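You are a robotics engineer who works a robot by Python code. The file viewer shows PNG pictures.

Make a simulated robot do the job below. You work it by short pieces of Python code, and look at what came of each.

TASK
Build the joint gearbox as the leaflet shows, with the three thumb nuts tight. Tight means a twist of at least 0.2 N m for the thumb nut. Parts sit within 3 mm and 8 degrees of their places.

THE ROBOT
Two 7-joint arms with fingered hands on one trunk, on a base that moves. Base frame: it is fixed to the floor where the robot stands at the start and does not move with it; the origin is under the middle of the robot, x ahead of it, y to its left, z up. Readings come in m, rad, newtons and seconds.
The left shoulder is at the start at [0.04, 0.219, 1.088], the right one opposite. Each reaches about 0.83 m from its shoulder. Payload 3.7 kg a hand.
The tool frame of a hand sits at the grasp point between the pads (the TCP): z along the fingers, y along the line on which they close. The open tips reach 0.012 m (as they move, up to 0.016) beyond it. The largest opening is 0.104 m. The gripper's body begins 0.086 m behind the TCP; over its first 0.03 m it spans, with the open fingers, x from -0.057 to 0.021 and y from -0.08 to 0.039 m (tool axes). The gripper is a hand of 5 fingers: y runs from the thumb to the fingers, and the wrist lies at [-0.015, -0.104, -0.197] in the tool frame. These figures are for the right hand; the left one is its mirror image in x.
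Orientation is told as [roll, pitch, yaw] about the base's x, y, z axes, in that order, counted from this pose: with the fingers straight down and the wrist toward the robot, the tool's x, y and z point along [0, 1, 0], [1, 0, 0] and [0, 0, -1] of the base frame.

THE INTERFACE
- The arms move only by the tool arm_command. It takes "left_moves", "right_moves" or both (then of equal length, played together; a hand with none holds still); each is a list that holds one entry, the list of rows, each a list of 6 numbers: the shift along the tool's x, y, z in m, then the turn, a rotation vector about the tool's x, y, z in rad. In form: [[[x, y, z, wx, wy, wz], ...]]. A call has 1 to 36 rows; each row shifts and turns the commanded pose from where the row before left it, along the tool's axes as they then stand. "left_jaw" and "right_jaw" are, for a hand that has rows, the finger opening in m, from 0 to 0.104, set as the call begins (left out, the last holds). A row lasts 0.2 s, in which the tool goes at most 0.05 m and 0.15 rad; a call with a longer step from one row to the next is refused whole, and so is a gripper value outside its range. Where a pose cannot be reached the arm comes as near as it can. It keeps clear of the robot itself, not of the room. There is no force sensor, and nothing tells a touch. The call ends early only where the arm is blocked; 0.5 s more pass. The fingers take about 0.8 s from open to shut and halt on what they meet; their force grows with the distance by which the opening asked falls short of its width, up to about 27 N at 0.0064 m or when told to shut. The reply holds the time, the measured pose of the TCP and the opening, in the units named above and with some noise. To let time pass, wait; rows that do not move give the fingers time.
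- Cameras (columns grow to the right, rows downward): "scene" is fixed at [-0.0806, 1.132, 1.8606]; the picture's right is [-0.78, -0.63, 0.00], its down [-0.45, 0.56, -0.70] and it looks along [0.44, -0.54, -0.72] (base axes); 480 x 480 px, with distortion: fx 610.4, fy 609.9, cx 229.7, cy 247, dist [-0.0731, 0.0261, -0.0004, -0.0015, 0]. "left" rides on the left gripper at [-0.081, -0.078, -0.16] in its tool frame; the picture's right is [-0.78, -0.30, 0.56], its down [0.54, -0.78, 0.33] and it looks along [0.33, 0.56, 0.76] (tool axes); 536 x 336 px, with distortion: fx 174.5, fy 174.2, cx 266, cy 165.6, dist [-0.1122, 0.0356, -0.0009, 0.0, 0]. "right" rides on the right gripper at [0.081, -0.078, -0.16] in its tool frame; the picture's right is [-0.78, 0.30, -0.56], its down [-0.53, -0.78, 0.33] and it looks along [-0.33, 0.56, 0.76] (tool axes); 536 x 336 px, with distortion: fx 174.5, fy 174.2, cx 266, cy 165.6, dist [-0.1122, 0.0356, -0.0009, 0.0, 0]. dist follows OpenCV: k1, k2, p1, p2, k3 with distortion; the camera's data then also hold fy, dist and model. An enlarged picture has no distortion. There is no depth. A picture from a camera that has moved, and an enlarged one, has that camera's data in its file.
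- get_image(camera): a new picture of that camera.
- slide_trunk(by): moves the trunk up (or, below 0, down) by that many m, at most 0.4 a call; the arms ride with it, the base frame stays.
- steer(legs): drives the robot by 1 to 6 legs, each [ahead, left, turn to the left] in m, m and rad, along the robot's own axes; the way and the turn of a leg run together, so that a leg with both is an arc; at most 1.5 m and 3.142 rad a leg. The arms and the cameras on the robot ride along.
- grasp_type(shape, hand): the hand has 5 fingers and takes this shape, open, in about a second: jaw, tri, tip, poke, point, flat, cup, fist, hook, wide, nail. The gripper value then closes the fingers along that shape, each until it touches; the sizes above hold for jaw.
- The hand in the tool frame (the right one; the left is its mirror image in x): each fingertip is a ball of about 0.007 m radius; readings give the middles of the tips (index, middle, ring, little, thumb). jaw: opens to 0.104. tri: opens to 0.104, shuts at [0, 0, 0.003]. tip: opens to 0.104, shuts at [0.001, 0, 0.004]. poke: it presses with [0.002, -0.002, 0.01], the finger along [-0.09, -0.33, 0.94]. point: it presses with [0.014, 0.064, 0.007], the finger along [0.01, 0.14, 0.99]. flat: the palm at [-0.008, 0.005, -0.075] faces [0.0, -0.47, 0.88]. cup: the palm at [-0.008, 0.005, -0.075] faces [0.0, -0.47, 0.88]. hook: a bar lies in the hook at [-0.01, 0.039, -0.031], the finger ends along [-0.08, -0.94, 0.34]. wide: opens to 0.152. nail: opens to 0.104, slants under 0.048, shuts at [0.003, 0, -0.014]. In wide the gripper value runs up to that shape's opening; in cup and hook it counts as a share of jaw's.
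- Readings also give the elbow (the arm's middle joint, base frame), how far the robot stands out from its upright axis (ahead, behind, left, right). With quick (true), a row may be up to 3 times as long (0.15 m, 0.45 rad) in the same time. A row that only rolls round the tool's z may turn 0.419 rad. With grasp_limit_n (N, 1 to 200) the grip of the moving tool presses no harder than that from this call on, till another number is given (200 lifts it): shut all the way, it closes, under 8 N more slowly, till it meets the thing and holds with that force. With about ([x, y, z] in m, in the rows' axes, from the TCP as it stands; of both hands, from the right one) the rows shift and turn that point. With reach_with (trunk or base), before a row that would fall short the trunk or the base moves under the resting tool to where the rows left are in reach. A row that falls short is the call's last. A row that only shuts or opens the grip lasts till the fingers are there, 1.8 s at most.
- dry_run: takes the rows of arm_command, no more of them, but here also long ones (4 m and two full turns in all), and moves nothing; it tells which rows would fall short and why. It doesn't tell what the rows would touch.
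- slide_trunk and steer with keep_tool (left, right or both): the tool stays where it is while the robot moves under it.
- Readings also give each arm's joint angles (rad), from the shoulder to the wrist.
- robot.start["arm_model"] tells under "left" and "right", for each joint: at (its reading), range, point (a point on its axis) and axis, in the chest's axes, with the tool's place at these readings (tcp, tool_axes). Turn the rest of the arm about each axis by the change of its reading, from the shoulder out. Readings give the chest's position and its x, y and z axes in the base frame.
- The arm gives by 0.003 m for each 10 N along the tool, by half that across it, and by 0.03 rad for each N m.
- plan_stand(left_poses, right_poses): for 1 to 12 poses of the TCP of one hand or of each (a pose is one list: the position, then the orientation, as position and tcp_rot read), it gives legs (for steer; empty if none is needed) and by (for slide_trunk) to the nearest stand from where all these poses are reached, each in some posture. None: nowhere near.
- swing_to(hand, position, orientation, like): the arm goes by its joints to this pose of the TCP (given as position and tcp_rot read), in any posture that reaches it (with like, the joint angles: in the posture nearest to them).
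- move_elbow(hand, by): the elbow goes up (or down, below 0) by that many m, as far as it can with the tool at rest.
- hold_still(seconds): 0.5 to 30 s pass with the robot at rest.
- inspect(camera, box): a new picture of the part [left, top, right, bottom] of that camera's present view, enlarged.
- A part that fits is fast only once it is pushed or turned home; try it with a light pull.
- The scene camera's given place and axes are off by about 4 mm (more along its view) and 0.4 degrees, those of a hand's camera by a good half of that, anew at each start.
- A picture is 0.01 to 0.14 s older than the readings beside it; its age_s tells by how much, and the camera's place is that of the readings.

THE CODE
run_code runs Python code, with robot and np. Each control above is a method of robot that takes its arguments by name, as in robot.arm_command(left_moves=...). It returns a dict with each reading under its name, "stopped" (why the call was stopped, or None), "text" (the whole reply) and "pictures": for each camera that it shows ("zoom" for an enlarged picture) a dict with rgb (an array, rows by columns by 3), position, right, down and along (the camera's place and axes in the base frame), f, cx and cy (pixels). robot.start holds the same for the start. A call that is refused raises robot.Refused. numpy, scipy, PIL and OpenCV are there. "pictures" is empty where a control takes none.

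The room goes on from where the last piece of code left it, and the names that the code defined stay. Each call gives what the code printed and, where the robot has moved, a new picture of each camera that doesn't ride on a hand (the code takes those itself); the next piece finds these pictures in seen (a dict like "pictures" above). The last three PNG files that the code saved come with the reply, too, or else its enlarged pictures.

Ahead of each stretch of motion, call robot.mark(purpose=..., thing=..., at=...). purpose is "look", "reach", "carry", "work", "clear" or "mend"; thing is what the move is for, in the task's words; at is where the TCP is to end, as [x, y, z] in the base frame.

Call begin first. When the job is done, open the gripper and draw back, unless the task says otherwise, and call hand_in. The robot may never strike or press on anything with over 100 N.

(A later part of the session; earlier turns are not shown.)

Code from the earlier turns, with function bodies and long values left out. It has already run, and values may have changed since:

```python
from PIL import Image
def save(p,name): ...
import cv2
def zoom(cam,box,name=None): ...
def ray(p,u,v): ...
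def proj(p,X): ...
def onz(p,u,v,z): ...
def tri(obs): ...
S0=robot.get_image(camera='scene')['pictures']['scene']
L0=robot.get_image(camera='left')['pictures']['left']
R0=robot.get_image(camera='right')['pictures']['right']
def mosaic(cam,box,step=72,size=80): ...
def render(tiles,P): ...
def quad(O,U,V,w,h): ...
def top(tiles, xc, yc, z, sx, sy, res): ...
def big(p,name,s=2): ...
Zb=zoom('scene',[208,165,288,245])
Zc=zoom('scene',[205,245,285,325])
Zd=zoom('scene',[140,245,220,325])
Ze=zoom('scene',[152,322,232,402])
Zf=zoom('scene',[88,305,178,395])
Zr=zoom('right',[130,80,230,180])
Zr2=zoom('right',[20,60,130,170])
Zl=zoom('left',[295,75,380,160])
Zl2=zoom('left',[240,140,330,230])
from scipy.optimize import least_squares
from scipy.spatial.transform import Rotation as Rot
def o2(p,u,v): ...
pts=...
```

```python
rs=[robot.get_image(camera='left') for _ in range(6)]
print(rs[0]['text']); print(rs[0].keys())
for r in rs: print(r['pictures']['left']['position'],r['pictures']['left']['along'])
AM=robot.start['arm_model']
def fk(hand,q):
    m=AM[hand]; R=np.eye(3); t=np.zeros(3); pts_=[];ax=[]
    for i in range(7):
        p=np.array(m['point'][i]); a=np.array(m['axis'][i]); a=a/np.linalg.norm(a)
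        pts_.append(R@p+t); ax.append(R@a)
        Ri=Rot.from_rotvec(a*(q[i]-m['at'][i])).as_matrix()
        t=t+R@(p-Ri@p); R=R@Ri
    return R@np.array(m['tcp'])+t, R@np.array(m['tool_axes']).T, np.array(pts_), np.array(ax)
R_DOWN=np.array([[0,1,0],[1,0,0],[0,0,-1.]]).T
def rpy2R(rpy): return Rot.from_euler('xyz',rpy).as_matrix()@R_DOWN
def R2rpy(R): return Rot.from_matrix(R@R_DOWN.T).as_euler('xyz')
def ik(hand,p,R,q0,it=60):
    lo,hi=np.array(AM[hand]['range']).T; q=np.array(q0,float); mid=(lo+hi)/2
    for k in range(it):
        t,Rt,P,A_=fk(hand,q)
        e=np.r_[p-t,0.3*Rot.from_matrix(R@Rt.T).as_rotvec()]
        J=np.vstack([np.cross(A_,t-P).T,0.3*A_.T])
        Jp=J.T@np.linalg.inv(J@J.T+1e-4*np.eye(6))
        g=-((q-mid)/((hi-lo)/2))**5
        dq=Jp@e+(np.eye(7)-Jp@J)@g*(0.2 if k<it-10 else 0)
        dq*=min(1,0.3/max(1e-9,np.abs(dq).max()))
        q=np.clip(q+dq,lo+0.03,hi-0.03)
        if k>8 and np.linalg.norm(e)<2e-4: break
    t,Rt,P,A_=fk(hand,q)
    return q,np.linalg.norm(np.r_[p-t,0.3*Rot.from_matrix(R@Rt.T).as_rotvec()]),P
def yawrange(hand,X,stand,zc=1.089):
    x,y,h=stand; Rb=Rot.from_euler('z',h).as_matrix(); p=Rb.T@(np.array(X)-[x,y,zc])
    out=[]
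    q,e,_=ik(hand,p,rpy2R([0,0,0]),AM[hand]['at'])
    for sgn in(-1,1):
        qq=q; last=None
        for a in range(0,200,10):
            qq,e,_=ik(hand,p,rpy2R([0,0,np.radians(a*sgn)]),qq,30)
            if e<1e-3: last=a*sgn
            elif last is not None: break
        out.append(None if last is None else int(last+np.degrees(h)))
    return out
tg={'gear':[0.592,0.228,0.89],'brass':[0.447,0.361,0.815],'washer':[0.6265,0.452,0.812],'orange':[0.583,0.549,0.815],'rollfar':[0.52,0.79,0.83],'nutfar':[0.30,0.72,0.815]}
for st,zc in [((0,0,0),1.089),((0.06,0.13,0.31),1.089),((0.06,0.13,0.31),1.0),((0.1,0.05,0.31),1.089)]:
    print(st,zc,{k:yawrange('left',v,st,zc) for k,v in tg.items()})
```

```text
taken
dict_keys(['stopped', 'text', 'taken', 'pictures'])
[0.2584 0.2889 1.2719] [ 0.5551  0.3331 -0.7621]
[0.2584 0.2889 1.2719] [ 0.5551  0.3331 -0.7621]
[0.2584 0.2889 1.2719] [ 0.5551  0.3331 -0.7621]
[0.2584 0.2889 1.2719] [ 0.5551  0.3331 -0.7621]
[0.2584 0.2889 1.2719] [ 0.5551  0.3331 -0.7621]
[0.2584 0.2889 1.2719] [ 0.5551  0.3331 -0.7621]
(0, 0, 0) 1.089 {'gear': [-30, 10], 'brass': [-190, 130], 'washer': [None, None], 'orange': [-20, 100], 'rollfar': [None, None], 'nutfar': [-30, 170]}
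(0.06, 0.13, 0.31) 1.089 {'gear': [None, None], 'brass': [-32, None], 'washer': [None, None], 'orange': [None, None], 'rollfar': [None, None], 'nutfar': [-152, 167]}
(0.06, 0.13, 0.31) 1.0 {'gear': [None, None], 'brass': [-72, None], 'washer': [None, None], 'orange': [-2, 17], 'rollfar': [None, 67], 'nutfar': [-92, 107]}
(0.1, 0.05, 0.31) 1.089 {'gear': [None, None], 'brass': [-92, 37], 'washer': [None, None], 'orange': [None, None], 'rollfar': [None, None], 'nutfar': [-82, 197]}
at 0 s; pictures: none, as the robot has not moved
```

```python
import time
def fkf(hand,q):
    m=AMN[hand]; R=np.eye(3); t=np.zeros(3); P=np.zeros((7,3));A_=np.zeros((7,3))
    for i in range(7):
        p=m['p'][i]; P[i]=R@p+t; A_[i]=R@m['a'][i]
        th=q[i]-m['at'][i]; K=m['K'][i]; Ri=np.eye(3)+np.sin(th)*K+(1-np.cos(th))*m['K2'][i]
        t=t+R@(p-Ri@p); R=R@Ri
    return R@m['tcp']+t,R@m['R'],P,A_
AMN={}
for h in('left','right'):
    m=AM[h]; a=np.array(m['axis']); a/=np.linalg.norm(a,axis=1)[:,None]
    K=[np.array([[0,-v[2],v[1]],[v[2],0,-v[0]],[-v[1],v[0],0]]) for v in a]
    AMN[h]=dict(p=np.array(m['point']),a=a,at=np.array(m['at']),K=K,K2=[k@k for k in K],tcp=np.array(m['tcp']),R=np.array(m['tool_axes']).T,lo=np.array(m['range'])[:,0],hi=np.array(m['range'])[:,1])
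fk=fkf
def ik(hand,p,R,q0,wreg=0.003):
    m=AMN[hand]; lo,hi=m['lo']+0.04,m['hi']-0.04; q0=np.clip(q0,lo+1e-3,hi-1e-3)
    def f(q):
        t,Rt,P,A_=fk(hand,q); return np.r_[t-p,0.3*cv2.Rodrigues(Rt@R.T)[0].ravel(),wreg*(q-q0)]
    def J(q):
        t,Rt,P,A_=fk(hand,q); return np.vstack([np.cross(A_,t-P).T,0.3*A_.T,wreg*np.eye(7)])
    s=least_squares(f,q0,J,bounds=(lo,hi),max_nfev=40,xtol=1e-5,ftol=1e-5)
    return s.x,np.linalg.norm(s.fun[:6]),fk(hand,s.x)[2]
def yawrange(hand,X,stand,zc=1.089,y0=0):
    x,y,h=stand; Rb=Rot.from_euler('z',h).as_matrix(); p=Rb.T@(np.array(X)-[x,y,zc])
    q,e,_=ik(hand,p,rpy2R([0,0,0]),AMN[hand]['at']); ok=[]
    for sgn in(-1,1):
        qq=q;bad=0
        for a in range(0,200,10):
            qq,e,_=ik(hand,p,rpy2R([0,0,np.radians(a*sgn)]),qq)
            if e<1e-3: ok.append(a*sgn)
            elif ok and (a*sgn-10*sgn) in ok: break
    return (int(min(ok)+np.degrees(h)),int(max(ok)+np.degrees(h))) if ok else None
t0=time.time()
for st,zc in [((0,0,0),1.089),((0.06,0.13,0.31),1.089),((0.1,0.05,0.31),1.089),((0.1,0.05,0.31),1.2),((0.12,0.0,0.31),1.089)]:
    print(st,zc,{k:yawrange('left',v,st,zc) for k,v in tg.items()},'R gear',yawrange('right',tg['gear'],st,zc))
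print(time.time()-t0)
print(robot.plan_stand(left_poses=[v+[0,0,0.3] for v in tg.values()]))
```

```text
(0, 0, 0) 1.089 {'gear': (-50, 20), 'brass': (-190, 130), 'washer': (-40, 100), 'orange': (-20, 100), 'rollfar': None, 'nutfar': (-30, 150)} R gear None
(0.06, 0.13, 0.31) 1.089 {'gear': None, 'brass': (-52, -22), 'washer': None, 'orange': (-62, 117), 'rollfar': (-2, 107), 'nutfar': (-152, 167)} R gear (-102, 57)
(0.1, 0.05, 0.31) 1.089 {'gear': None, 'brass': (-92, 37), 'washer': (-62, 117), 'orange': (-52, 127), 'rollfar': (27, 87), 'nutfar': (-82, 207)} R gear (-72, 67)
(0.1, 0.05, 0.31) 1.2 {'gear': None, 'brass': (-172, 107), 'washer': (-52, 107), 'orange': (-42, 117), 'rollfar': None, 'nutfar': (-52, 197)} R gear (-72, 67)
(0.12, 0.0, 0.31) 1.089 {'gear': None, 'brass': (-112, 67), 'washer': (-62, 127), 'orange': (-42, 127), 'rollfar': (57, 57), 'nutfar': (-42, 197)} R gear (-52, 77)
12.149836778640747
{'stopped': None, 'text': 'legs: [[0.075, 0.225, 0.0]]\nby: 0.0', 'legs': [[0.075, 0.225, 0.0]], 'by': 0.0, 'pictures': {}}
at 0 s; pictures: scene
```

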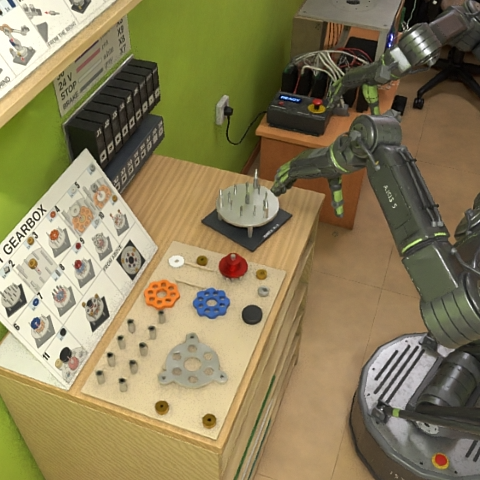

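```python
rng=np.random.default_rng(0)
def ikall(hand,X,rpy,stand,zc=1.089,n=8):
    x,y,h=stand; Rb=Rot.from_euler('z',h).as_matrix(); p=Rb.T@(np.array(X)-[x,y,zc]); R=Rb.T@rpy2R(rpy); m=AMN[hand]; out=[]
    for i in range(n):
        q,e,P=ik(hand,p,R,rng.uniform(m['lo']*0.6,m['hi']*0.6),wreg=1e-4)
        if e<1e-3: out.append((q,P))
    return out
np.set_printoptions(precision=4,suppress=True,linewidth=160)
for yaw in(-90,-45,0,45,90):
    o=ikall('left',tg['gear'],[0,0,np.radians(yaw)],(0.1,0.05,0.31))
    print(yaw,len(o),[(q.round(1),P[3].round(2)) for q,P in o[:2]])
def rows_between(p0,R0,p1,R1,n):
    rows=[];rv=Rot.from_matrix(R0.T@R1).as_rotvec()/n; Rc=R0
    for i in range(n):
        rows.append(list(Rc.T@(p1-p0)/n)+list(rv)); Rc=Rc@Rot.from_rotvec(rv).as_matrix()
    return rows
p0=np.array(robot.start['left_position']);R0_=rpy2R(robot.start['left_tcp_rot'])
for k,v in tg.items():
    r=robot.dry_run(left_moves=[rows_between(p0,R0_,np.array(v),rpy2R([0,0,0]),10)]); print(k,r['text'])
```

```text
-90 7 [(array([ 1.8,  0.3, -2. ,  1.1, -0.6,  1.1,  1.8]), array([0.34, 0.29, 0.06])), (array([ 1.1,  0. , -0.4,  1.1, -2. ,  1.9,  2. ]), array([ 0.33,  0.22, -0.13]))]
-45 6 [(array([ 1. ,  0.2, -0.6,  1.6,  1. , -1.6, -0.3]), array([ 0.3 ,  0.28, -0.16])), (array([ 1.1,  0.4, -0.9,  1.6,  1.2, -1.4, -0.2]), array([ 0.31,  0.32, -0.12]))]
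0 8 [(array([ 0.9,  0.1, -0.7,  1.8,  0.4, -1.8,  0.5]), array([ 0.29,  0.25, -0.19])), (array([ 0.8,  0.1, -0.6,  1.8,  0.3, -1.8,  0.4]), array([ 0.28,  0.22, -0.2 ]))]
45 2 [(array([ 1.3,  0.2, -1.2,  1.6,  0.6, -2. ,  1.6]), array([ 0.34,  0.25, -0.08])), (array([ 1.3,  0.2, -1.2,  1.6,  0.6, -2. ,  1.6]), array([ 0.34,  0.25, -0.08]))]
90 6 [(array([ 1.7, -0. , -1.7,  1.2,  1.3, -2. ,  2.4]), array([0.36, 0.19, 0.03])), (array([ 1.7, -0. , -1.7,  1.2,  1.3, -2. ,  2.4]), array([0.36, 0.19, 0.03]))]
gear every row is in reach
left fingertips at the last pose, as now bent (base frame): [[0.649, 0.222, 0.889], [0.65, 0.239, 0.888], [0.651, 0.256, 0.892], [0.648, 0.271, 0.911], [0.532, 0.228, 0.89]]
brass every row is in reach
left fingertips at the last pose, as now bent (base frame): [[0.504, 0.355, 0.814], [0.505, 0.372, 0.813], [0.506, 0.389, 0.817], [0.503, 0.404, 0.836], [0.387, 0.361, 0.815]]
washer every row is in reach
left fingertips at the last pose, as now bent (base frame): [[0.683, 0.446, 0.811], [0.684, 0.463, 0.81], [0.685, 0.48, 0.814], [0.682, 0.495, 0.833], [0.566, 0.452, 0.812]]
orange left hand would fall short: row 10 (row 10: joint 1, 5 at its end (1 is at the shoulder); short by 0.004 m and 0.0 rad; another posture of the arm reaches the last pose; with reach_with the robot looks for a place from which the rows are in reach)
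left fingertips at the last pose, as now bent (base frame): [[0.64, 0.543, 0.815], [0.641, 0.56, 0.814], [0.642, 0.577, 0.818], [0.639, 0.592, 0.837], [0.523, 0.549, 0.816]]
rollfar left hand would fall short: row 9, 10 (row 9: the arm is stretched; short by 0.044 m and 0.0 rad; no clear posture reaches the last pose from here; it does with the base 0.141 m ahead and 0.141 to the left; with reach_with the robot looks for a place from which the rows are in reach)
left fingertips at the last pose, as now bent (base frame): [[0.577, 0.784, 0.83], [0.578, 0.801, 0.829], [0.579, 0.818, 0.833], [0.576, 0.833, 0.852], [0.46, 0.79, 0.831]]
nutfar every row is in reach
left fingertips at the last pose, as now bent (base frame): [[0.357, 0.714, 0.815], [0.358, 0.731, 0.814], [0.359, 0.748, 0.818], [0.356, 0.763, 0.837], [0.24, 0.72, 0.816]]
at 0 s; pictures: scene
```

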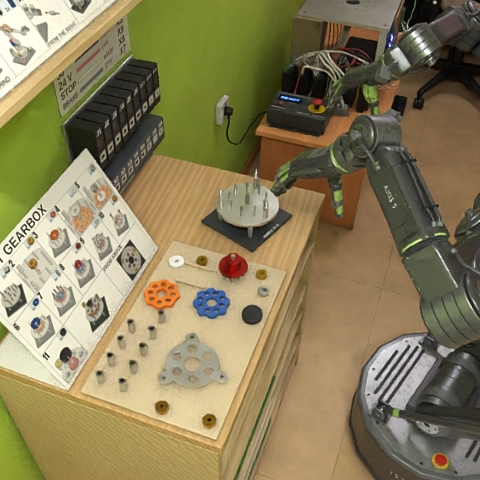

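```python
for uv in[(350,420),(352,385),(368,352),(400,335)]:
    print(uv,onz(S0,*uv,0.05),onz(S0,*uv,0.2))
print('table edge',onz(S0,324,196,0.803),onz(S0,221,449,0.803),'floor line',onz(S0,256,475,0),onz(S0,297,365,0))
QN=np.array([1.1,0.5,-1.0,1.6,1.0,-1.4,0.0])
def yr2(hand,X,stand,zc):
    x,y,h=stand; Rb=Rot.from_euler('z',h).as_matrix(); p=Rb.T@(np.array(X)-[x,y,zc]); ok=[]
    y0=np.degrees(np.arctan2(p[1]-0.219*(1 if hand=='left' else -1),p[0]-0.04)); y0=int(round((y0-10)/10)*10)
    q,e,_=ik(hand,p,rpy2R([0,0,np.radians(y0)]),QN,1e-3)
    for sgn in(-1,1):
        qq=q
        for a in range(0,170,10):
            qq,e,P=ik(hand,p,rpy2R([0,0,np.radians(y0+a*sgn)]),qq,2e-3)
            if e<1e-3 and P[3][2]+zc>0.9: ok.append(y0+a*sgn)
            elif a>30 or ok: break
    return (int(min(ok)+np.degrees(h)),int(max(ok)+np.degrees(h))) if ok else None
tg['gear']=[0.592,0.228,0.88];tg['nutA']=[0.613,0.166,0.91];tg['nutC']=[0.527,0.24,0.91]
for st,zc in [((0.06,0.15,0.0),1.089),((0.06,0.15,0.0),1.17),((0.06,0.2,0.0),1.15),((0.07,0.13,0.15),1.15),((0.06,0.13,0.31),1.15)]:
    print(st,zc,{k:yr2('left',v,st,zc) for k,v in tg.items()})
```

```text
(350, 420) [0.2213 0.1294 0.05  ] [0.1963 0.2125 0.2   ]
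(352, 385) [0.285  0.0117 0.05  ] [0.2547 0.1045 0.2   ]
(368, 352) [ 0.3105 -0.1407  0.05  ] [ 0.2781 -0.0352  0.2   ]
(400, 335) [ 0.2558 -0.279   0.05  ] [ 0.228  -0.1621  0.2   ]
table edge [0.4873 0.0295 0.803 ] [0.2508 0.7453 0.803 ] floor line [0.3611 0.4505 0.    ] [0.4935 0.0328 0.    ]
(0.06, 0.15, 0.0) 1.089 {'gear': (-160, 130), 'brass': (-170, 80), 'washer': (-110, 140), 'orange': (-110, 170), 'rollfar': (-30, 140), 'nutfar': None, 'nutA': (-130, 100), 'nutC': (-190, 120)}
(0.06, 0.15, 0.0) 1.17 {'gear': (-150, 130), 'brass': (-170, 40), 'washer': (-100, 130), 'orange': (-100, 150), 'rollfar': (-30, 130), 'nutfar': (-110, 160), 'nutA': (-130, 100), 'nutC': (-190, 110)}
(0.06, 0.2, 0.0) 1.15 {'gear': (-140, 120), 'brass': (-180, 80), 'washer': (-110, 130), 'orange': (-120, 170), 'rollfar': (-50, 150), 'nutfar': (-110, 150), 'nutA': (-120, 80), 'nutC': (-190, 120)}
(0.07, 0.13, 0.15) 1.15 {'gear': (-131, 118), 'brass': (-171, 98), 'washer': (-81, 118), 'orange': (-81, 138), 'rollfar': (-11, 118), 'nutfar': (-111, 28), 'nutA': (-111, 78), 'nutC': (-181, 128)}
(0.06, 0.13, 0.31) 1.15 {'gear': (-102, 77), 'brass': (-172, 37), 'washer': (-62, 97), 'orange': (-52, 117), 'rollfar': (7, 97), 'nutfar': (-112, 47), 'nutA': (-92, 47), 'nutC': (-162, 127)}
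at 0 s; pictures: none, as the robot has not moved
```

```python
import pickle
def grab(cam,X,rad,minbox=None):
    "enlarged picture around a 3D point, covering radius rad (m)"
    p=robot.get_image(camera=cam)['pictures'][cam]
    X=np.array(X,float); uv=proj(p,X+rad*np.array([[1,0,0],[-1,0,0],[0,1,0],[0,-1,0],[.7,.7,0],[.7,-.7,0],[-.7,.7,0],[-.7,-.7,0],[0,0,.7],[0,0,-.7]]))
    W,H=(480,480) if cam=='scene' else (536,336)
    c=(uv.max(0)+uv.min(0))/2; s=(uv.max(0)-uv.min(0))/2
    s=np.maximum(s,[W/12,H/12]); s=np.minimum(s,[W/2,H/2])
    c=np.clip(c,s,[W,H]-s)
    z=zoom(cam,[round(c[0]-s[0]),round(c[1]-s[1]),round(c[0]+s[0]),round(c[1]+s[1])]); z['cam']=cam
    return z
G=np.array([0.5915,0.228,0.875])
V={}
V['s0']=grab('scene',G,0.08);V['l0']=grab('left',G,0.08);V['r0']=grab('right',G,0.08)
robot.mark(purpose='reach',thing='brass cam',at=[0.397,0.529,1.11])
r=robot.steer(legs=[[0.06,0.16,0.0]]); print(r['text'])
V['l1']=grab('left',G,0.08);V['r1']=grab('right',G,0.08)
L1=robot.get_image(camera='left')['pictures']['left'];R1=robot.get_image(camera='right')['pictures']['right']
save(L1,'a.png');save(R1,'b.png');big(V['r1'],'c.png')
```

```text
t: 2.1
left_position: [0.3985, 0.5256, 1.1126]
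left_tcp_rot: [-0.002, 0.001, 0.0]
left_gripper_width: 0.1039
left_shape: jaw
left_fingertips: [[-0.0055, 0.0575, 0.0026], [0.0114, 0.0587, 0.0041], [0.0281, 0.06, 0.0001], [0.0432, 0.057, -0.0189], [-0.0004, -0.0591, 0.0025]]
left_joint angles: [0.55, 1.937, 0.094, 2.108, 1.883, -1.381, 0.543]
left_elbow: [0.0558, 0.6691, 1.1978]
right_position: [0.4794, 0.2346, 1.1132]
right_tcp_rot: [-0.001, 0.001, -0.002]
right_gripper_width: 0.1036
right_shape: jaw
right_fingertips: [[0.0061, 0.0577, 0.0032], [-0.0114, 0.0587, 0.0041], [-0.028, 0.0588, 0.0005], [-0.043, 0.0567, -0.0186], [0.0004, -0.0595, 0.0024]]
right_joint angles: [2.075, 0.075, -1.365, 1.611, -1.707, 1.77, -1.634]
right_elbow: [0.3767, -0.0693, 1.243]
trunk travel left (down, up): [-0.325, 0.146]
robot x, y, heading: [0.0595, 0.1553, 0.002]
stands out: [0.495, 0.387, 0.594, 0.28]
chest position: [0.0616, 0.1589, 1.0867]
chest axes: [[1.0, 0.0001, -0.0007], [-0.0001, 1.0, -0.0023], [0.0007, 0.0023, 1.0]]
at 2 s; pictures: scene, a.png, b.png, c.png
```

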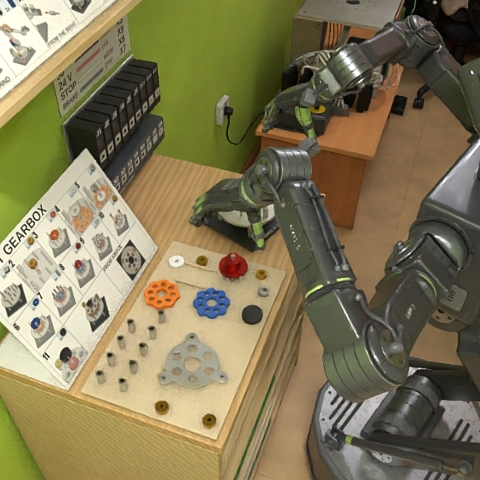

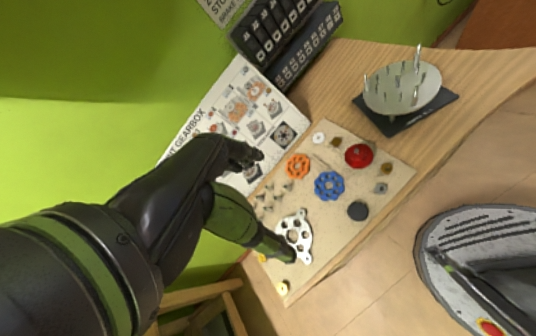

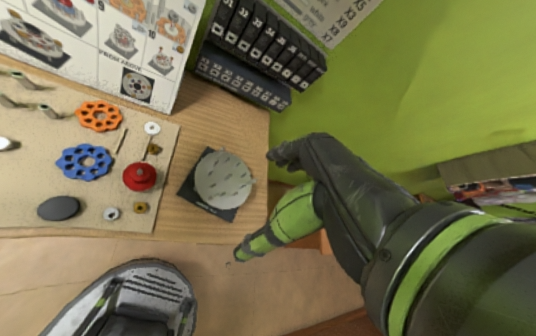

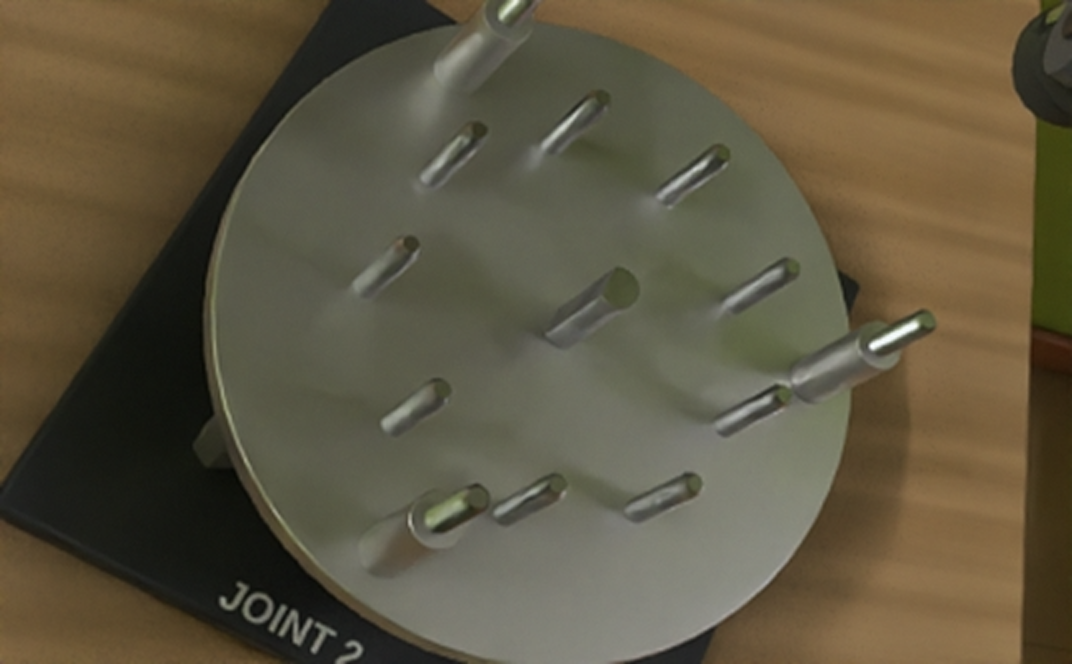

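```python
P0={'brass':([0.4471,0.3611,0.815],0.02),'steel':([0.4122,0.3993,0.815],0.02),'knob':([0.3906,0.4679,0.817],0.03),'washer':([0.6265,0.4523,0.812],0.025),
'nut0':([0.577,0.4179,0.82],0.02),'blue':([0.4802,0.4982,0.815],0.05),'orange':([0.5834,0.549,0.815],0.05),'hub':([0.5011,0.3964,0.84],0.05)}
PV={k:{c:grab(c,*v) for c in('scene','left','right')} for k,v in P0.items()}
def topv(p,X,rad,n=400):
    X=np.array(X,float); return render([p],quad(X+[rad,rad,0],np.array([0,-2*rad,0]),np.array([-2*rad,0,0]),n,n))
def sheet(ims,name,cols=3):
    h=max(i.shape[0] for i in ims);w=max(i.shape[1] for i in ims); rows=(len(ims)+cols-1)//cols
    out=np.zeros((rows*h,cols*w,3),np.uint8)
    for k,i in enumerate(ims): out[k//cols*h:k//cols*h+i.shape[0],k%cols*w:k%cols*w+i.shape[1]]=i
    Image.fromarray(out).save(name)
sheet([topv(PV[k][c],[*P0[k][0][:2],0.8175],0.018) for k in('brass','steel') for c in('scene','left','right')]+[topv(V[c],[0.5918,0.2276,0.8915],0.012) for c in('s0','l0','r1')],'a.png')
sheet([PV['hub'][c]['rgb'] for c in('scene','left','right')],'b.png',2)
```

```text
at 2 s; pictures: a.png, b.png
```

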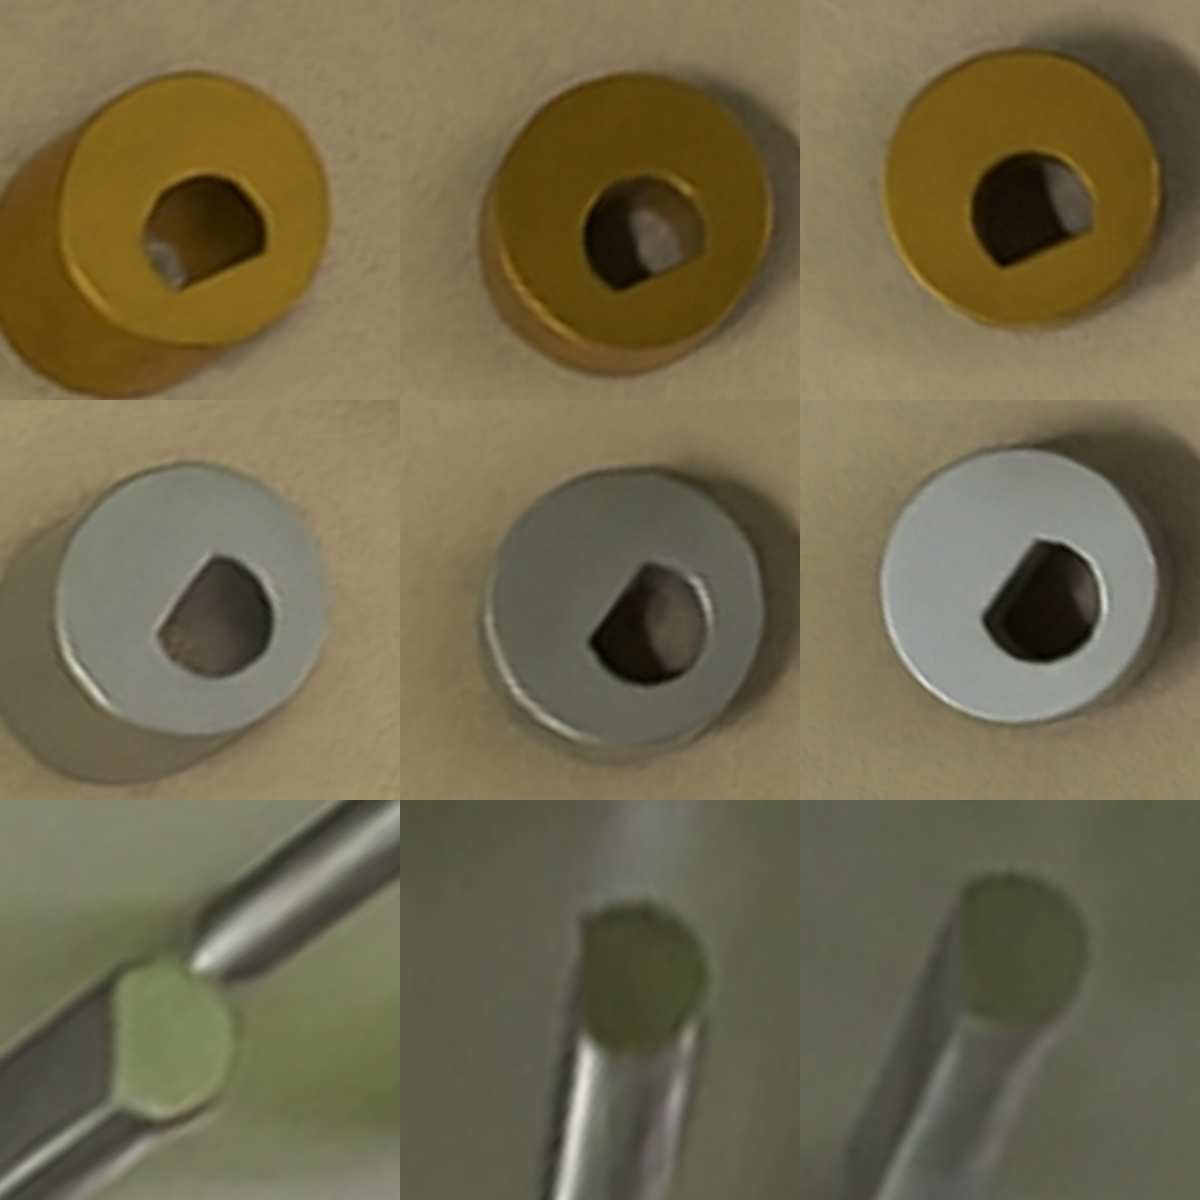

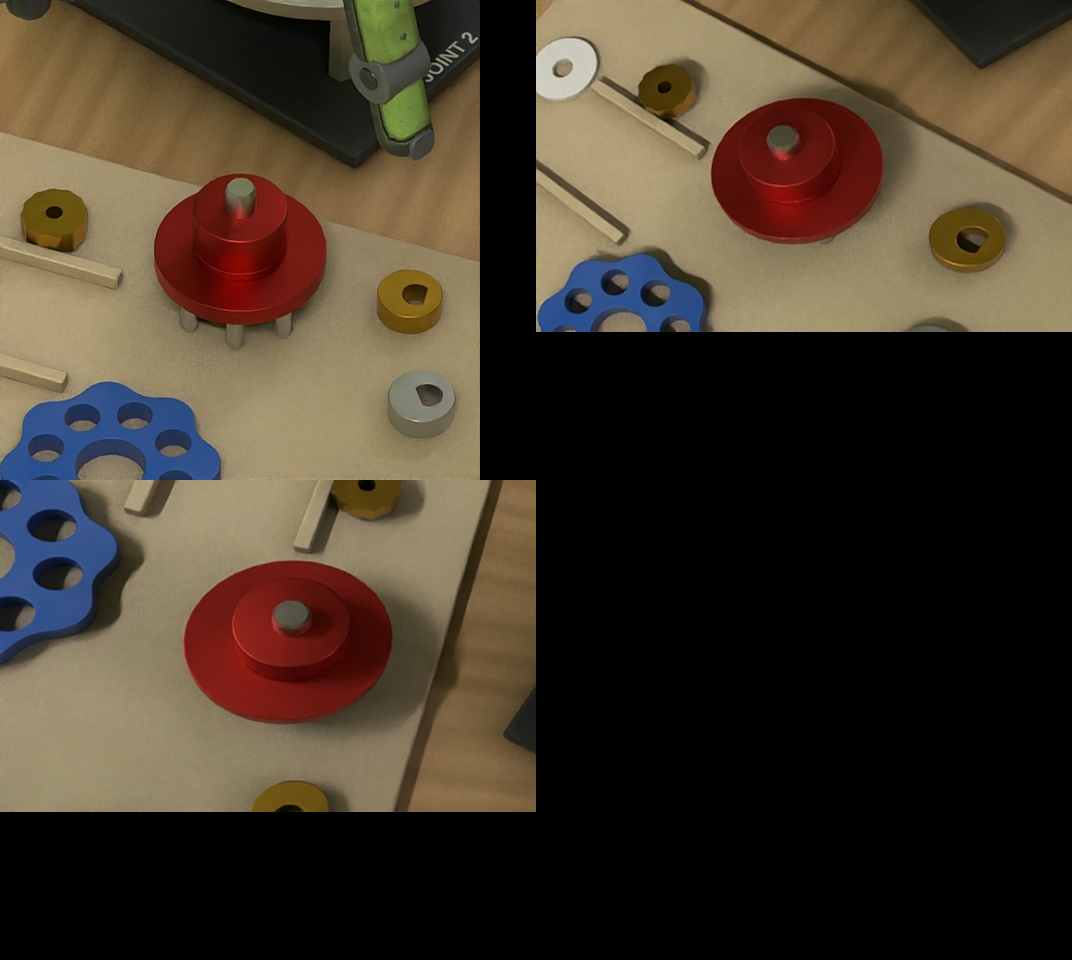

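```python
ST={'r':r}
CH=np.array([0.0605,0.157,1.088])
def camtool(hand):
    p=robot.start and (L0 if hand=='left' else R0); Rt=rpy2R(robot.start[hand+'_tcp_rot'])
    Rc=np.stack([p['right'],p['down'],p['along']],1)
    return Rt.T@Rc, Rt.T@(p['position']-np.array(robot.start[hand+'_position']))
for h in('left','right'): print(camtool(h))
Rcr,_=camtool('right'); tcr=np.array([0.081,-0.078,-0.16])
qr=np.array(r['right_joint angles'])
c=np.array([0.53,-0.03,1.02])
for rpy in[(0,0,30),(0,-20,30),(0,-20,45),(0,-30,45),(15,-20,30),(20,-10,45),(0,-30,30),(20,-20,45),(30,-10,30)]:
    Rt=rpy2R(np.radians(rpy)); tcp=c-Rt@tcr; Rc=Rt@Rcr
    p=dict(R0,position=c,right=Rc[:,0],down=Rc[:,1],along=Rc[:,2])
    q,e,P=ik('right',tcp-CH,Rt,qr,1e-3); q2,e2,P2=ik('right',tcp-CH,Rt,QN,1e-3)
    print(rpy,proj(p,[G,G+[0,0,0.07]]).round().ravel(),tcp.round(3),round(np.linalg.norm((tcp-G)[:2]),3),q.round(1),round(e,4),(P[3]+CH).round(2),'|',q2.round(1),round(e2,4))
```

```text
(array([[-0.7756,  0.5352,  0.3346],
       [-0.2973, -0.7774,  0.5543],
       [ 0.557 ,  0.3306,  0.762 ]]), array([-0.0802, -0.0785, -0.1603]))
(array([[-0.7752, -0.5367, -0.3332],
       [ 0.2994, -0.7767,  0.5542],
       [-0.5562,  0.3298,  0.7628]]), array([ 0.0805, -0.0769, -0.1614]))
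(0, 0, 30) [  57.  -70. -293. -736.] [ 0.638 -0.061  0.86 ] 0.293 [ 1.5  0.9 -1.5  1.6 -1.8  0.9 -2.9] 0.0 [ 0.32 -0.3   1.07] | [ 1.   0.7 -0.8  1.6  1.1 -1.3  0.1] 0.0
(0, -20, 30) [  22.   21.  -57. -145.] [ 0.681 -0.036  0.896] 0.279 [ 1.5  0.9 -1.6  1.6 -1.9  0.5 -2.8] 0.0 [ 0.31 -0.3   1.07] | [ 0.9  0.7 -0.7  1.6  1.  -0.9  0.1] 0.0
(0, -20, 45) [128.  64. 140.   5.] [0.678 0.003 0.896] 0.241 [ 1.9  0.8 -2.2  1.6 -1.6  0.2 -3. ] 0.0276 [ 0.33 -0.27  1.15] | [ 0.9  0.6 -0.7  1.5  1.3 -1.  -0.3] 0.0
(0, -30, 45) [106.  94. 123.  41.] [0.692 0.017 0.92 ] 0.233 [ 1.9  0.7 -2.3  1.5 -2.4 -0.2 -2. ] 0.0 [ 0.34 -0.26  1.17] | [ 0.9  0.6 -0.6  1.5  1.3 -0.9 -0.4] 0.0
(15, -20, 30) [109.  98. 100.  35.] [0.664 0.005 0.882] 0.235 [ 1.4  0.9 -1.6  1.6 -1.6  0.4 -3. ] 0.0087 [ 0.31 -0.3   1.06] | [ 0.8  0.7 -0.6  1.5  1.3 -0.9 -0. ] 0.0
(20, -10, 45) [190.  88. 191.  36.] [0.621 0.031 0.858] 0.199 [ 1.4  0.8 -1.5  1.7 -1.6  0.7 -3. ] 0.0568 [ 0.32 -0.28  1.04] | [ 0.9  0.6 -0.6  1.4  1.5 -1.2 -0.3] 0.0
(0, -30, 30) [-22.  50. -64. -74.] [ 0.698 -0.026  0.92 ] 0.276 [ 1.6  0.9 -1.8  1.6 -2.2  0.3 -2.5] 0.0 [ 0.31 -0.3   1.09] | [ 0.9  0.7 -0.6  1.6  1.  -0.8  0. ] 0.0
(20, -20, 45) [179. 117. 183.  70.] [0.64  0.05  0.879] 0.185 [ 1.4  0.8 -1.6  1.7 -1.6  0.5 -3. ] 0.0607 [ 0.33 -0.29  1.05] | [ 0.9  0.5 -0.6  1.4  1.5 -1.1 -0.4] 0.0
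(30, -10, 30) [163. 111. 149.  60.] [0.619 0.032 0.857] 0.197 [ 1.   0.8 -1.   1.6 -1.6  0.8 -3. ] 0.0173 [ 0.31 -0.28  0.98] | [ 0.8  0.6 -0.6  1.5  1.4 -1.1  0. ] 0.0
at 2 s; pictures: none, as the robot has not moved
```

```python
from scipy.interpolate import CubicSpline, PchipInterpolator
def pose(hand):
    r=ST['r']; return np.array(r[hand+'_position']),rpy2R(r[hand+'_tcp_rot'])
def Rz(deg,pitch=0,roll=0): return rpy2R(np.radians([roll,pitch,deg]))
def path_rows(p0,R0,wps,v=0.035,w=0.13,ease=True):
    "wps: list of (p,R). Smooth path through the waypoints; rows in tool axes"
    Ps=np.array([p0]+[np.array(a,float) for a,b in wps]); Rs=[R0]+[b for a,b in wps]
    rv=[Rot.from_matrix(Rs[i].T@Rs[i+1]).as_rotvec() for i in range(len(wps))]
    L=np.array([max(np.linalg.norm(Ps[i+1]-Ps[i]),np.linalg.norm(rv[i])*v/w,1e-6) for i in range(len(wps))]); s=np.r_[0,np.cumsum(L)]
    f=PchipInterpolator(s,Ps) if len(wps)>1 else (lambda x:Ps[0]+np.outer(x/s[-1],Ps[1]-Ps[0]))
    ss=np.linspace(0,s[-1],600); PP=f(ss)
    def Rat(x):
        i=min(np.searchsorted(s,x,side='right')-1,len(wps)-1); return Rs[i]@Rot.from_rotvec(rv[i]*(x-s[i])/L[i]).as_matrix()
    seg=np.minimum(np.searchsorted(s,ss[:-1],side='right')-1,len(wps)-1)
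    cost=np.maximum(np.linalg.norm(np.diff(PP,axis=0),axis=1)/v,np.array([np.linalg.norm(rv[i])/L[i] for i in seg])*np.diff(ss)/w)+1e-9
    cc=np.r_[0,np.cumsum(cost)]; tot=cc[-1]
    if ease and tot>2:
        n=int(np.ceil(tot+1.1)); wt=np.ones(n); wt[0]=0.55; wt[-1]=0.35
    else: n=max(1,int(np.ceil(tot))); wt=np.ones(n)
    xs=np.interp(np.cumsum(wt)/wt.sum()*tot,cc,ss); Q=f(xs); rows=[]; pc,Rc=p0,R0
    for x,q in zip(xs,Q):
        Rn=Rat(x); rows.append([float(a) for a in np.r_[Rc.T@(q-pc),Rot.from_matrix(Rc.T@Rn).as_rotvec()]]); pc,Rc=q,Rn
    return rows
def brief(r,hand='left'):
    print('t',r['t'],'stop',r['stopped'],r[hand+'_position'],np.degrees(r[hand+'_tcp_rot']).round(1),'w',r[hand+'_gripper_width'],'q',np.round(r[hand+'_joint angles'],2),'chest z',r['chest position'][2])
p,Rr=pose('right')
for rpy,tcp in[((8,-26,34),None),((0,-30,42),None)]:
    Rt=rpy2R(np.radians(rpy)); tcp=c-Rt@tcr; Rc=Rt@Rcr
    print(tcp,proj(dict(R0,position=c,right=Rc[:,0],down=Rc[:,1],along=Rc[:,2]),[G,G+[0,0,0.07]]).round().ravel())
    rows=path_rows(p,Rr,[([0.62,0.04,1.04],rpy2R(np.radians(rpy)*0.6)),(tcp,Rt)])
    print(len(rows),robot.dry_run(right_moves=[rows])['text'])
```

```text
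[0.6822 0.0028 0.9017] [91. 94. 91. 30.]
13 every row is in reach
right fingertips at the last pose, as now bent (base frame): [[0.722, 0.038, 0.926], [0.734, 0.026, 0.924], [0.743, 0.011, 0.925], [0.745, -0.009, 0.939], [0.639, -0.026, 0.875]]
[0.6939 0.0085 0.9204] [ 91.  88. 105.  31.]
13 every row is in reach
right fingertips at the last pose, as now bent (base frame): [[0.728, 0.048, 0.948], [0.74, 0.036, 0.948], [0.75, 0.022, 0.951], [0.752, 0.004, 0.967], [0.656, -0.025, 0.891]]
at 2 s; pictures: scene
```

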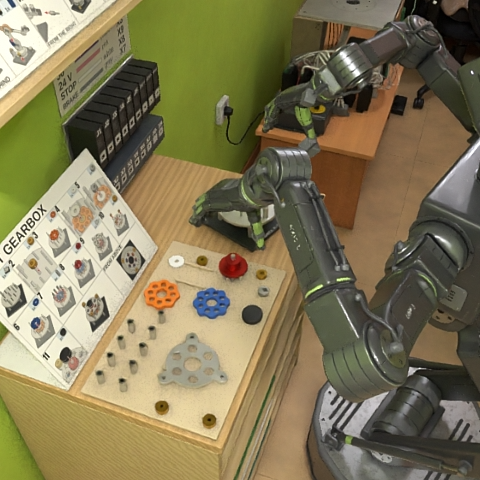

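```python
print('side table corner',tri([(S0,256,133),(R0,275,186)]), 'estop if z=.7/.8',onz(S0,316,105,0.7),onz(S0,316,105,0.8))
Rt=rpy2R(np.radians((8,-27,38))); tcp=c-Rt@tcr
rows=path_rows(p,Rr,[([0.62,0.04,1.04],rpy2R(np.radians((8,-27,38))*0.6)),(tcp,Rt)])
d=robot.dry_run(right_moves=[rows]); print(d['text'])
if 'every row' in d['text']:
    robot.mark(purpose='clear',thing='gearbox',at=list(map(float,tcp)))
    r=robot.arm_command(right_moves=[rows]); ST['r']=r; brief(r,'right'); print(tcp, list(r['pictures'].keys()))
    V['r2']=grab('right',G,0.085); R2=robot.get_image(camera='right')['pictures']['right']; save(R2,'a.png'); big(V['r2'],'b.png')
```

```text
side table corner (array([ 0.7381, -0.1175,  0.7674]), [0.0758, 0.0758]) estop if z=.7/.8 [ 0.8225 -0.4658  0.7   ] [ 0.7447 -0.3281  0.8   ]
right hand would fall short: row 12 (row 12: joint 7 at its end (1 is at the shoulder); short by 0.023 m and 0.052 rad; another posture of the arm reaches the last pose; with reach_with the robot looks for a place from which the rows are in reach)
right fingertips at the last pose, as now bent (base frame): [[0.718, 0.052, 0.93], [0.731, 0.041, 0.928], [0.741, 0.026, 0.929], [0.744, 0.007, 0.943], [0.64, -0.017, 0.877]]
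at 2 s; pictures: scene
```

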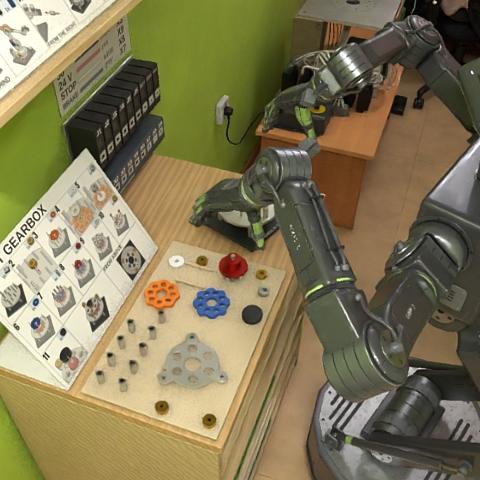

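```python
rpy=(0,-30,42); Rt=rpy2R(np.radians(rpy)); tcp=c-Rt@tcr
rows=path_rows(p,Rr,[([0.62,0.04,1.04],rpy2R(np.radians(rpy)*0.6)),(tcp,Rt)])
d=robot.dry_run(right_moves=[rows]); print(d['text'])
if 'every row' in d['text']:
    robot.mark(purpose='clear',thing='gearbox',at=list(map(float,tcp)))
    r=robot.arm_command(right_moves=[rows]); ST['r']=r; brief(r,'right');brief(r,'left'); print(tcp, list(r['pictures'].keys()))
    V['r2']=grab('right',G,0.085); R2=robot.get_image(camera='right')['pictures']['right']; save(R2,'a.png'); big(V['r2'],'b.png')
    L2=robot.get_image(camera='left')['pictures']['left']
    for q in(L0,L1,L2): print(q['position'],q['right'],q['along'])
```

```text
every row is in reach
right fingertips at the last pose, as now bent (base frame): [[0.728, 0.048, 0.948], [0.74, 0.036, 0.948], [0.75, 0.022, 0.951], [0.752, 0.004, 0.967], [0.656, -0.025, 0.891]]
t 6.9 stop None [0.6933, 0.008, 0.9237] [  0.  -30.2  42.1] w 0.1038 q [ 2.04  0.66 -2.5   1.53 -1.91 -0.23 -2.42] chest z 1.0893
t 6.9 stop None [0.3989, 0.5252, 1.1125] [-0.1  0.1  0. ] w 0.1039 q [ 0.56  1.93  0.08  2.11  1.88 -1.38  0.54] chest z 1.0893
[0.6939 0.0085 0.9204] []
[0.2584 0.2889 1.2719] [-0.2967 -0.7767 -0.5557] [ 0.5551  0.3331 -0.7621]
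[0.3194 0.4446 1.2718] [-0.2969 -0.7763 -0.556 ] [ 0.5549  0.3336 -0.7621]
[0.3199 0.4442 1.2718] [-0.2972 -0.7761 -0.5562] [ 0.5546  0.3339 -0.7622]
at 7 s; pictures: scene, a.png, b.png
```

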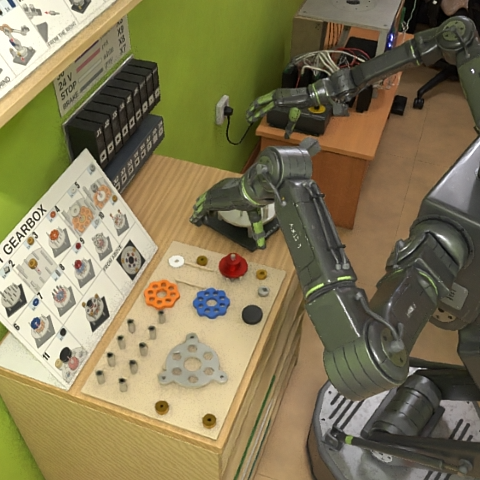

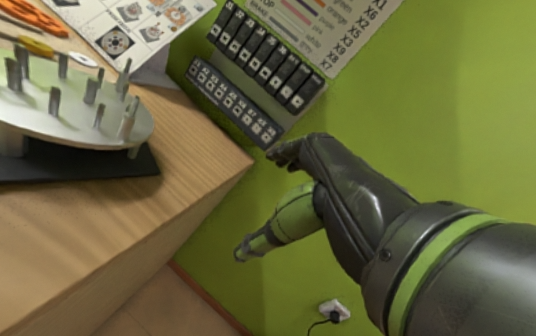

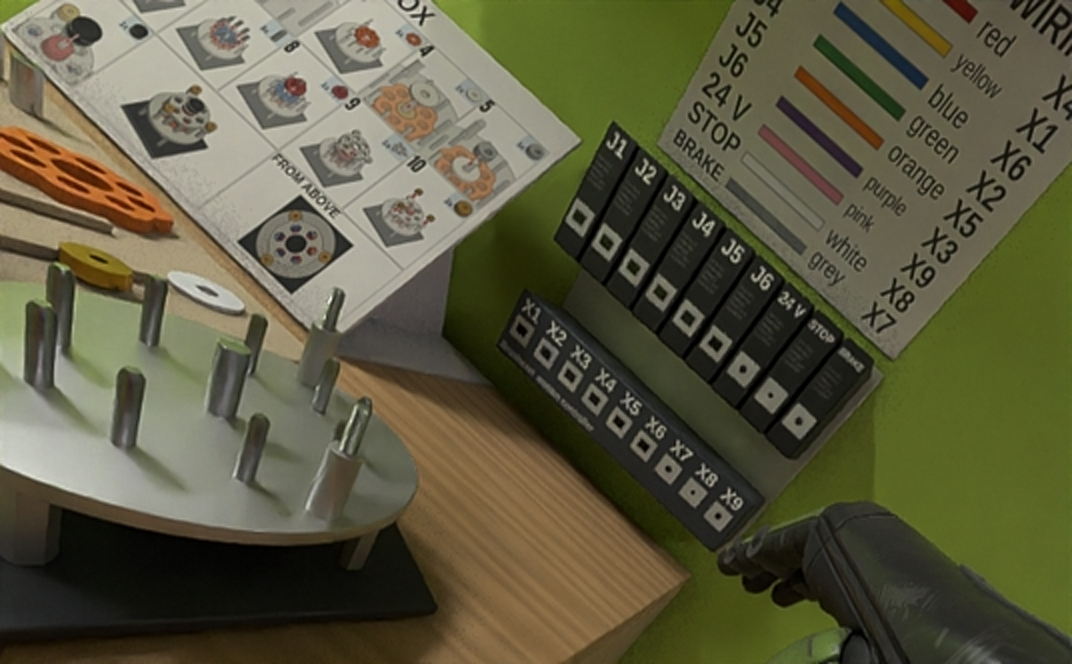

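```python
def ikbest(X,R,zc=1.089,hand='left',seeds=None,ch=None):
    ch=np.array([CH[0],CH[1],zc]) if ch is None else ch; m=AMN[hand]; best=None
    seeds=seeds or [QN,[1.7,0.2,-1.7,1.4,1.3,-1.7,1.8],[1.4,0.8,-1.5,1.7,1.5,-1.5,1.0],[0.6,0.3,-0.3,1.7,0,-1.5,0.5],[1,1.1,-1,1.8,1.5,-1,-1],[2.0,0.3,-2.0,1.8,1.8,-1.5,1.5]]
    for s in seeds:
        q,e,P=ik(hand,np.array(X)-ch,R,np.array(s,float),5e-4)
        if e<1e-3:
            mg=np.minimum(q-m['lo'],m['hi']-q).min()
            if best is None or mg>best[0]: best=(round(mg,2),q.round(2),(P[3]+ch).round(2))
    return best
for zc in(1.089,1.19):
    for yaw in(60,80,100,120): print(zc,'brass',yaw,ikbest([0.447,0.361,0.815],Rz(yaw),zc))
    for yaw in(-90,-45,0,45,90): print(zc,'gear',yaw,ikbest([0.592,0.228,0.88],Rz(yaw),zc))
```

```text
1.089 brass 60 (np.float64(0.29), array([ 1.86,  0.57, -2.19,  2.22,  1.19, -1.64,  2.71]), array([0.37, 0.53, 1.16]))
1.089 brass 80 (np.float64(0.07), array([ 1.82,  0.52, -2.14,  2.08,  1.41, -1.71,  2.93]), array([0.38, 0.52, 1.15]))
1.089 brass 100 None
1.089 brass 120 (np.float64(0.04), array([ 1.56,  0.56, -1.81,  1.81,  1.64, -1.97, -2.93]), array([0.38, 0.53, 1.08]))
1.089 gear -90 (np.float64(0.82), array([ 1.47,  0.54, -1.44,  1.31,  1.95, -1.19, -0.9 ]), array([0.38, 0.52, 1.06]))
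1.089 gear -45 (np.float64(0.82), array([ 1.54,  0.66, -1.57,  1.7 ,  1.36, -0.93,  0.31]), array([0.36, 0.55, 1.08]))
1.089 gear 0 (np.float64(0.71), array([ 1.7 ,  0.52, -1.77,  1.81,  1.  , -1.26,  1.43]), array([0.38, 0.51, 1.12]))
1.089 gear 45 (np.float64(0.44), array([ 1.96,  0.16, -2.13,  1.58,  1.41, -1.44,  2.17]), array([0.4 , 0.41, 1.2 ]))
1.089 gear 90 (np.float64(0.29), array([ 1.89, -0.06, -2.21,  1.11,  1.83, -1.72,  2.56]), array([0.4 , 0.34, 1.18]))
1.19 brass 60 (np.float64(0.27), array([ 1.38,  0.62, -2.01,  2.07,  0.83, -1.74,  2.65]), array([0.36, 0.54, 1.13]))
1.19 brass 80 (np.float64(0.13), array([ 1.33,  0.57, -1.9 ,  1.94,  1.02, -1.85,  2.87]), array([0.37, 0.53, 1.12]))
1.19 brass 100 None
1.19 brass 120 (np.float64(0.04), array([ 1.37,  0.51, -1.88,  1.67,  1.45, -1.82, -2.96]), array([0.38, 0.51, 1.13]))
1.19 gear -90 (np.float64(0.86), array([ 1.36,  0.51, -1.6 ,  1.23,  2.  , -1.  , -1.05]), array([0.38, 0.51, 1.13]))
1.19 gear -45 (np.float64(0.88), array([ 0.95,  0.56, -1.04,  1.63,  0.99, -1.1 ,  0.11]), array([0.33, 0.53, 1.04]))
1.19 gear 0 (np.float64(0.72), array([ 1.3 ,  0.51, -1.59,  1.74,  0.68, -1.29,  1.37]), array([0.38, 0.51, 1.11]))
1.19 gear 45 (np.float64(0.4), array([ 1.51,  0.23, -1.86,  1.51,  0.98, -1.61,  2.16]), array([0.41, 0.43, 1.17]))
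1.19 gear 90 (np.float64(0.3), array([ 1.61, -0.05, -2.1 ,  1.03,  1.56, -1.7 ,  2.62]), array([0.42, 0.34, 1.19]))
at 7 s; pictures: none, as the robot has not moved
```

```python
robot.mark(purpose='reach',thing='brass cam',at=[0.447,0.361,0.90])
r=robot.grasp_type(shape='tri',hand='left'); ST['r']=r; print(r['text'])
pl,Rl=pose('left')
zs=grab('scene',pl+[0,0,0.06],0.11); big(zs,'a.png')
zl=grab('left',pl,0.09); big(zl,'b.png')
print(robot.get_image(camera='left')['pictures']['left']['position'],robot.get_image(camera='right')['pictures']['right']['position'],R2['position'])
```

```text
t: 7.8
left_position: [0.3988, 0.5253, 1.1126]
left_tcp_rot: [-0.002, 0.001, 0.0]
left_gripper_width: 0.1022
left_shape: tri
left_fingertips: [[-0.0084, 0.0578, 0.003], [0.0085, 0.0593, 0.0038], [0.026, -0.0068, -0.0512], [0.0371, -0.0102, -0.0559], [-0.0004, -0.0591, 0.0025]]
left_joint angles: [0.56, 1.929, 0.082, 2.108, 1.876, -1.384, 0.541]
left_elbow: [0.0568, 0.668, 1.1957]
right_position: [0.6934, 0.0078, 0.9241]
right_tcp_rot: [-0.001, -0.525, 0.734]
right_gripper_width: 0.1038
right_shape: jaw
right_fingertips: [[0.0061, 0.0577, 0.0032], [-0.0114, 0.0587, 0.0041], [-0.028, 0.0588, 0.0005], [-0.043, 0.0567, -0.0186], [0.0004, -0.0595, 0.0024]]
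right_joint angles: [2.044, 0.66, -2.506, 1.531, -1.909, -0.23, -2.419]
right_elbow: [0.3401, -0.2481, 1.1916]
trunk travel left (down, up): [-0.325, 0.146]
robot x, y, heading: [0.0594, 0.1552, 0.002]
stands out: [0.701, 0.386, 0.593, 0.482]
chest position: [0.062, 0.1566, 1.0893]
chest axes: [[1.0, 0.0, -0.001], [0.0, 1.0, -0.0007], [0.001, 0.0007, 1.0]]
[0.3198 0.4442 1.2718] [ 0.5302 -0.0312  1.0231] [ 0.53   -0.0311  1.0226]
at 8 s; pictures: scene, a.png, b.png
```

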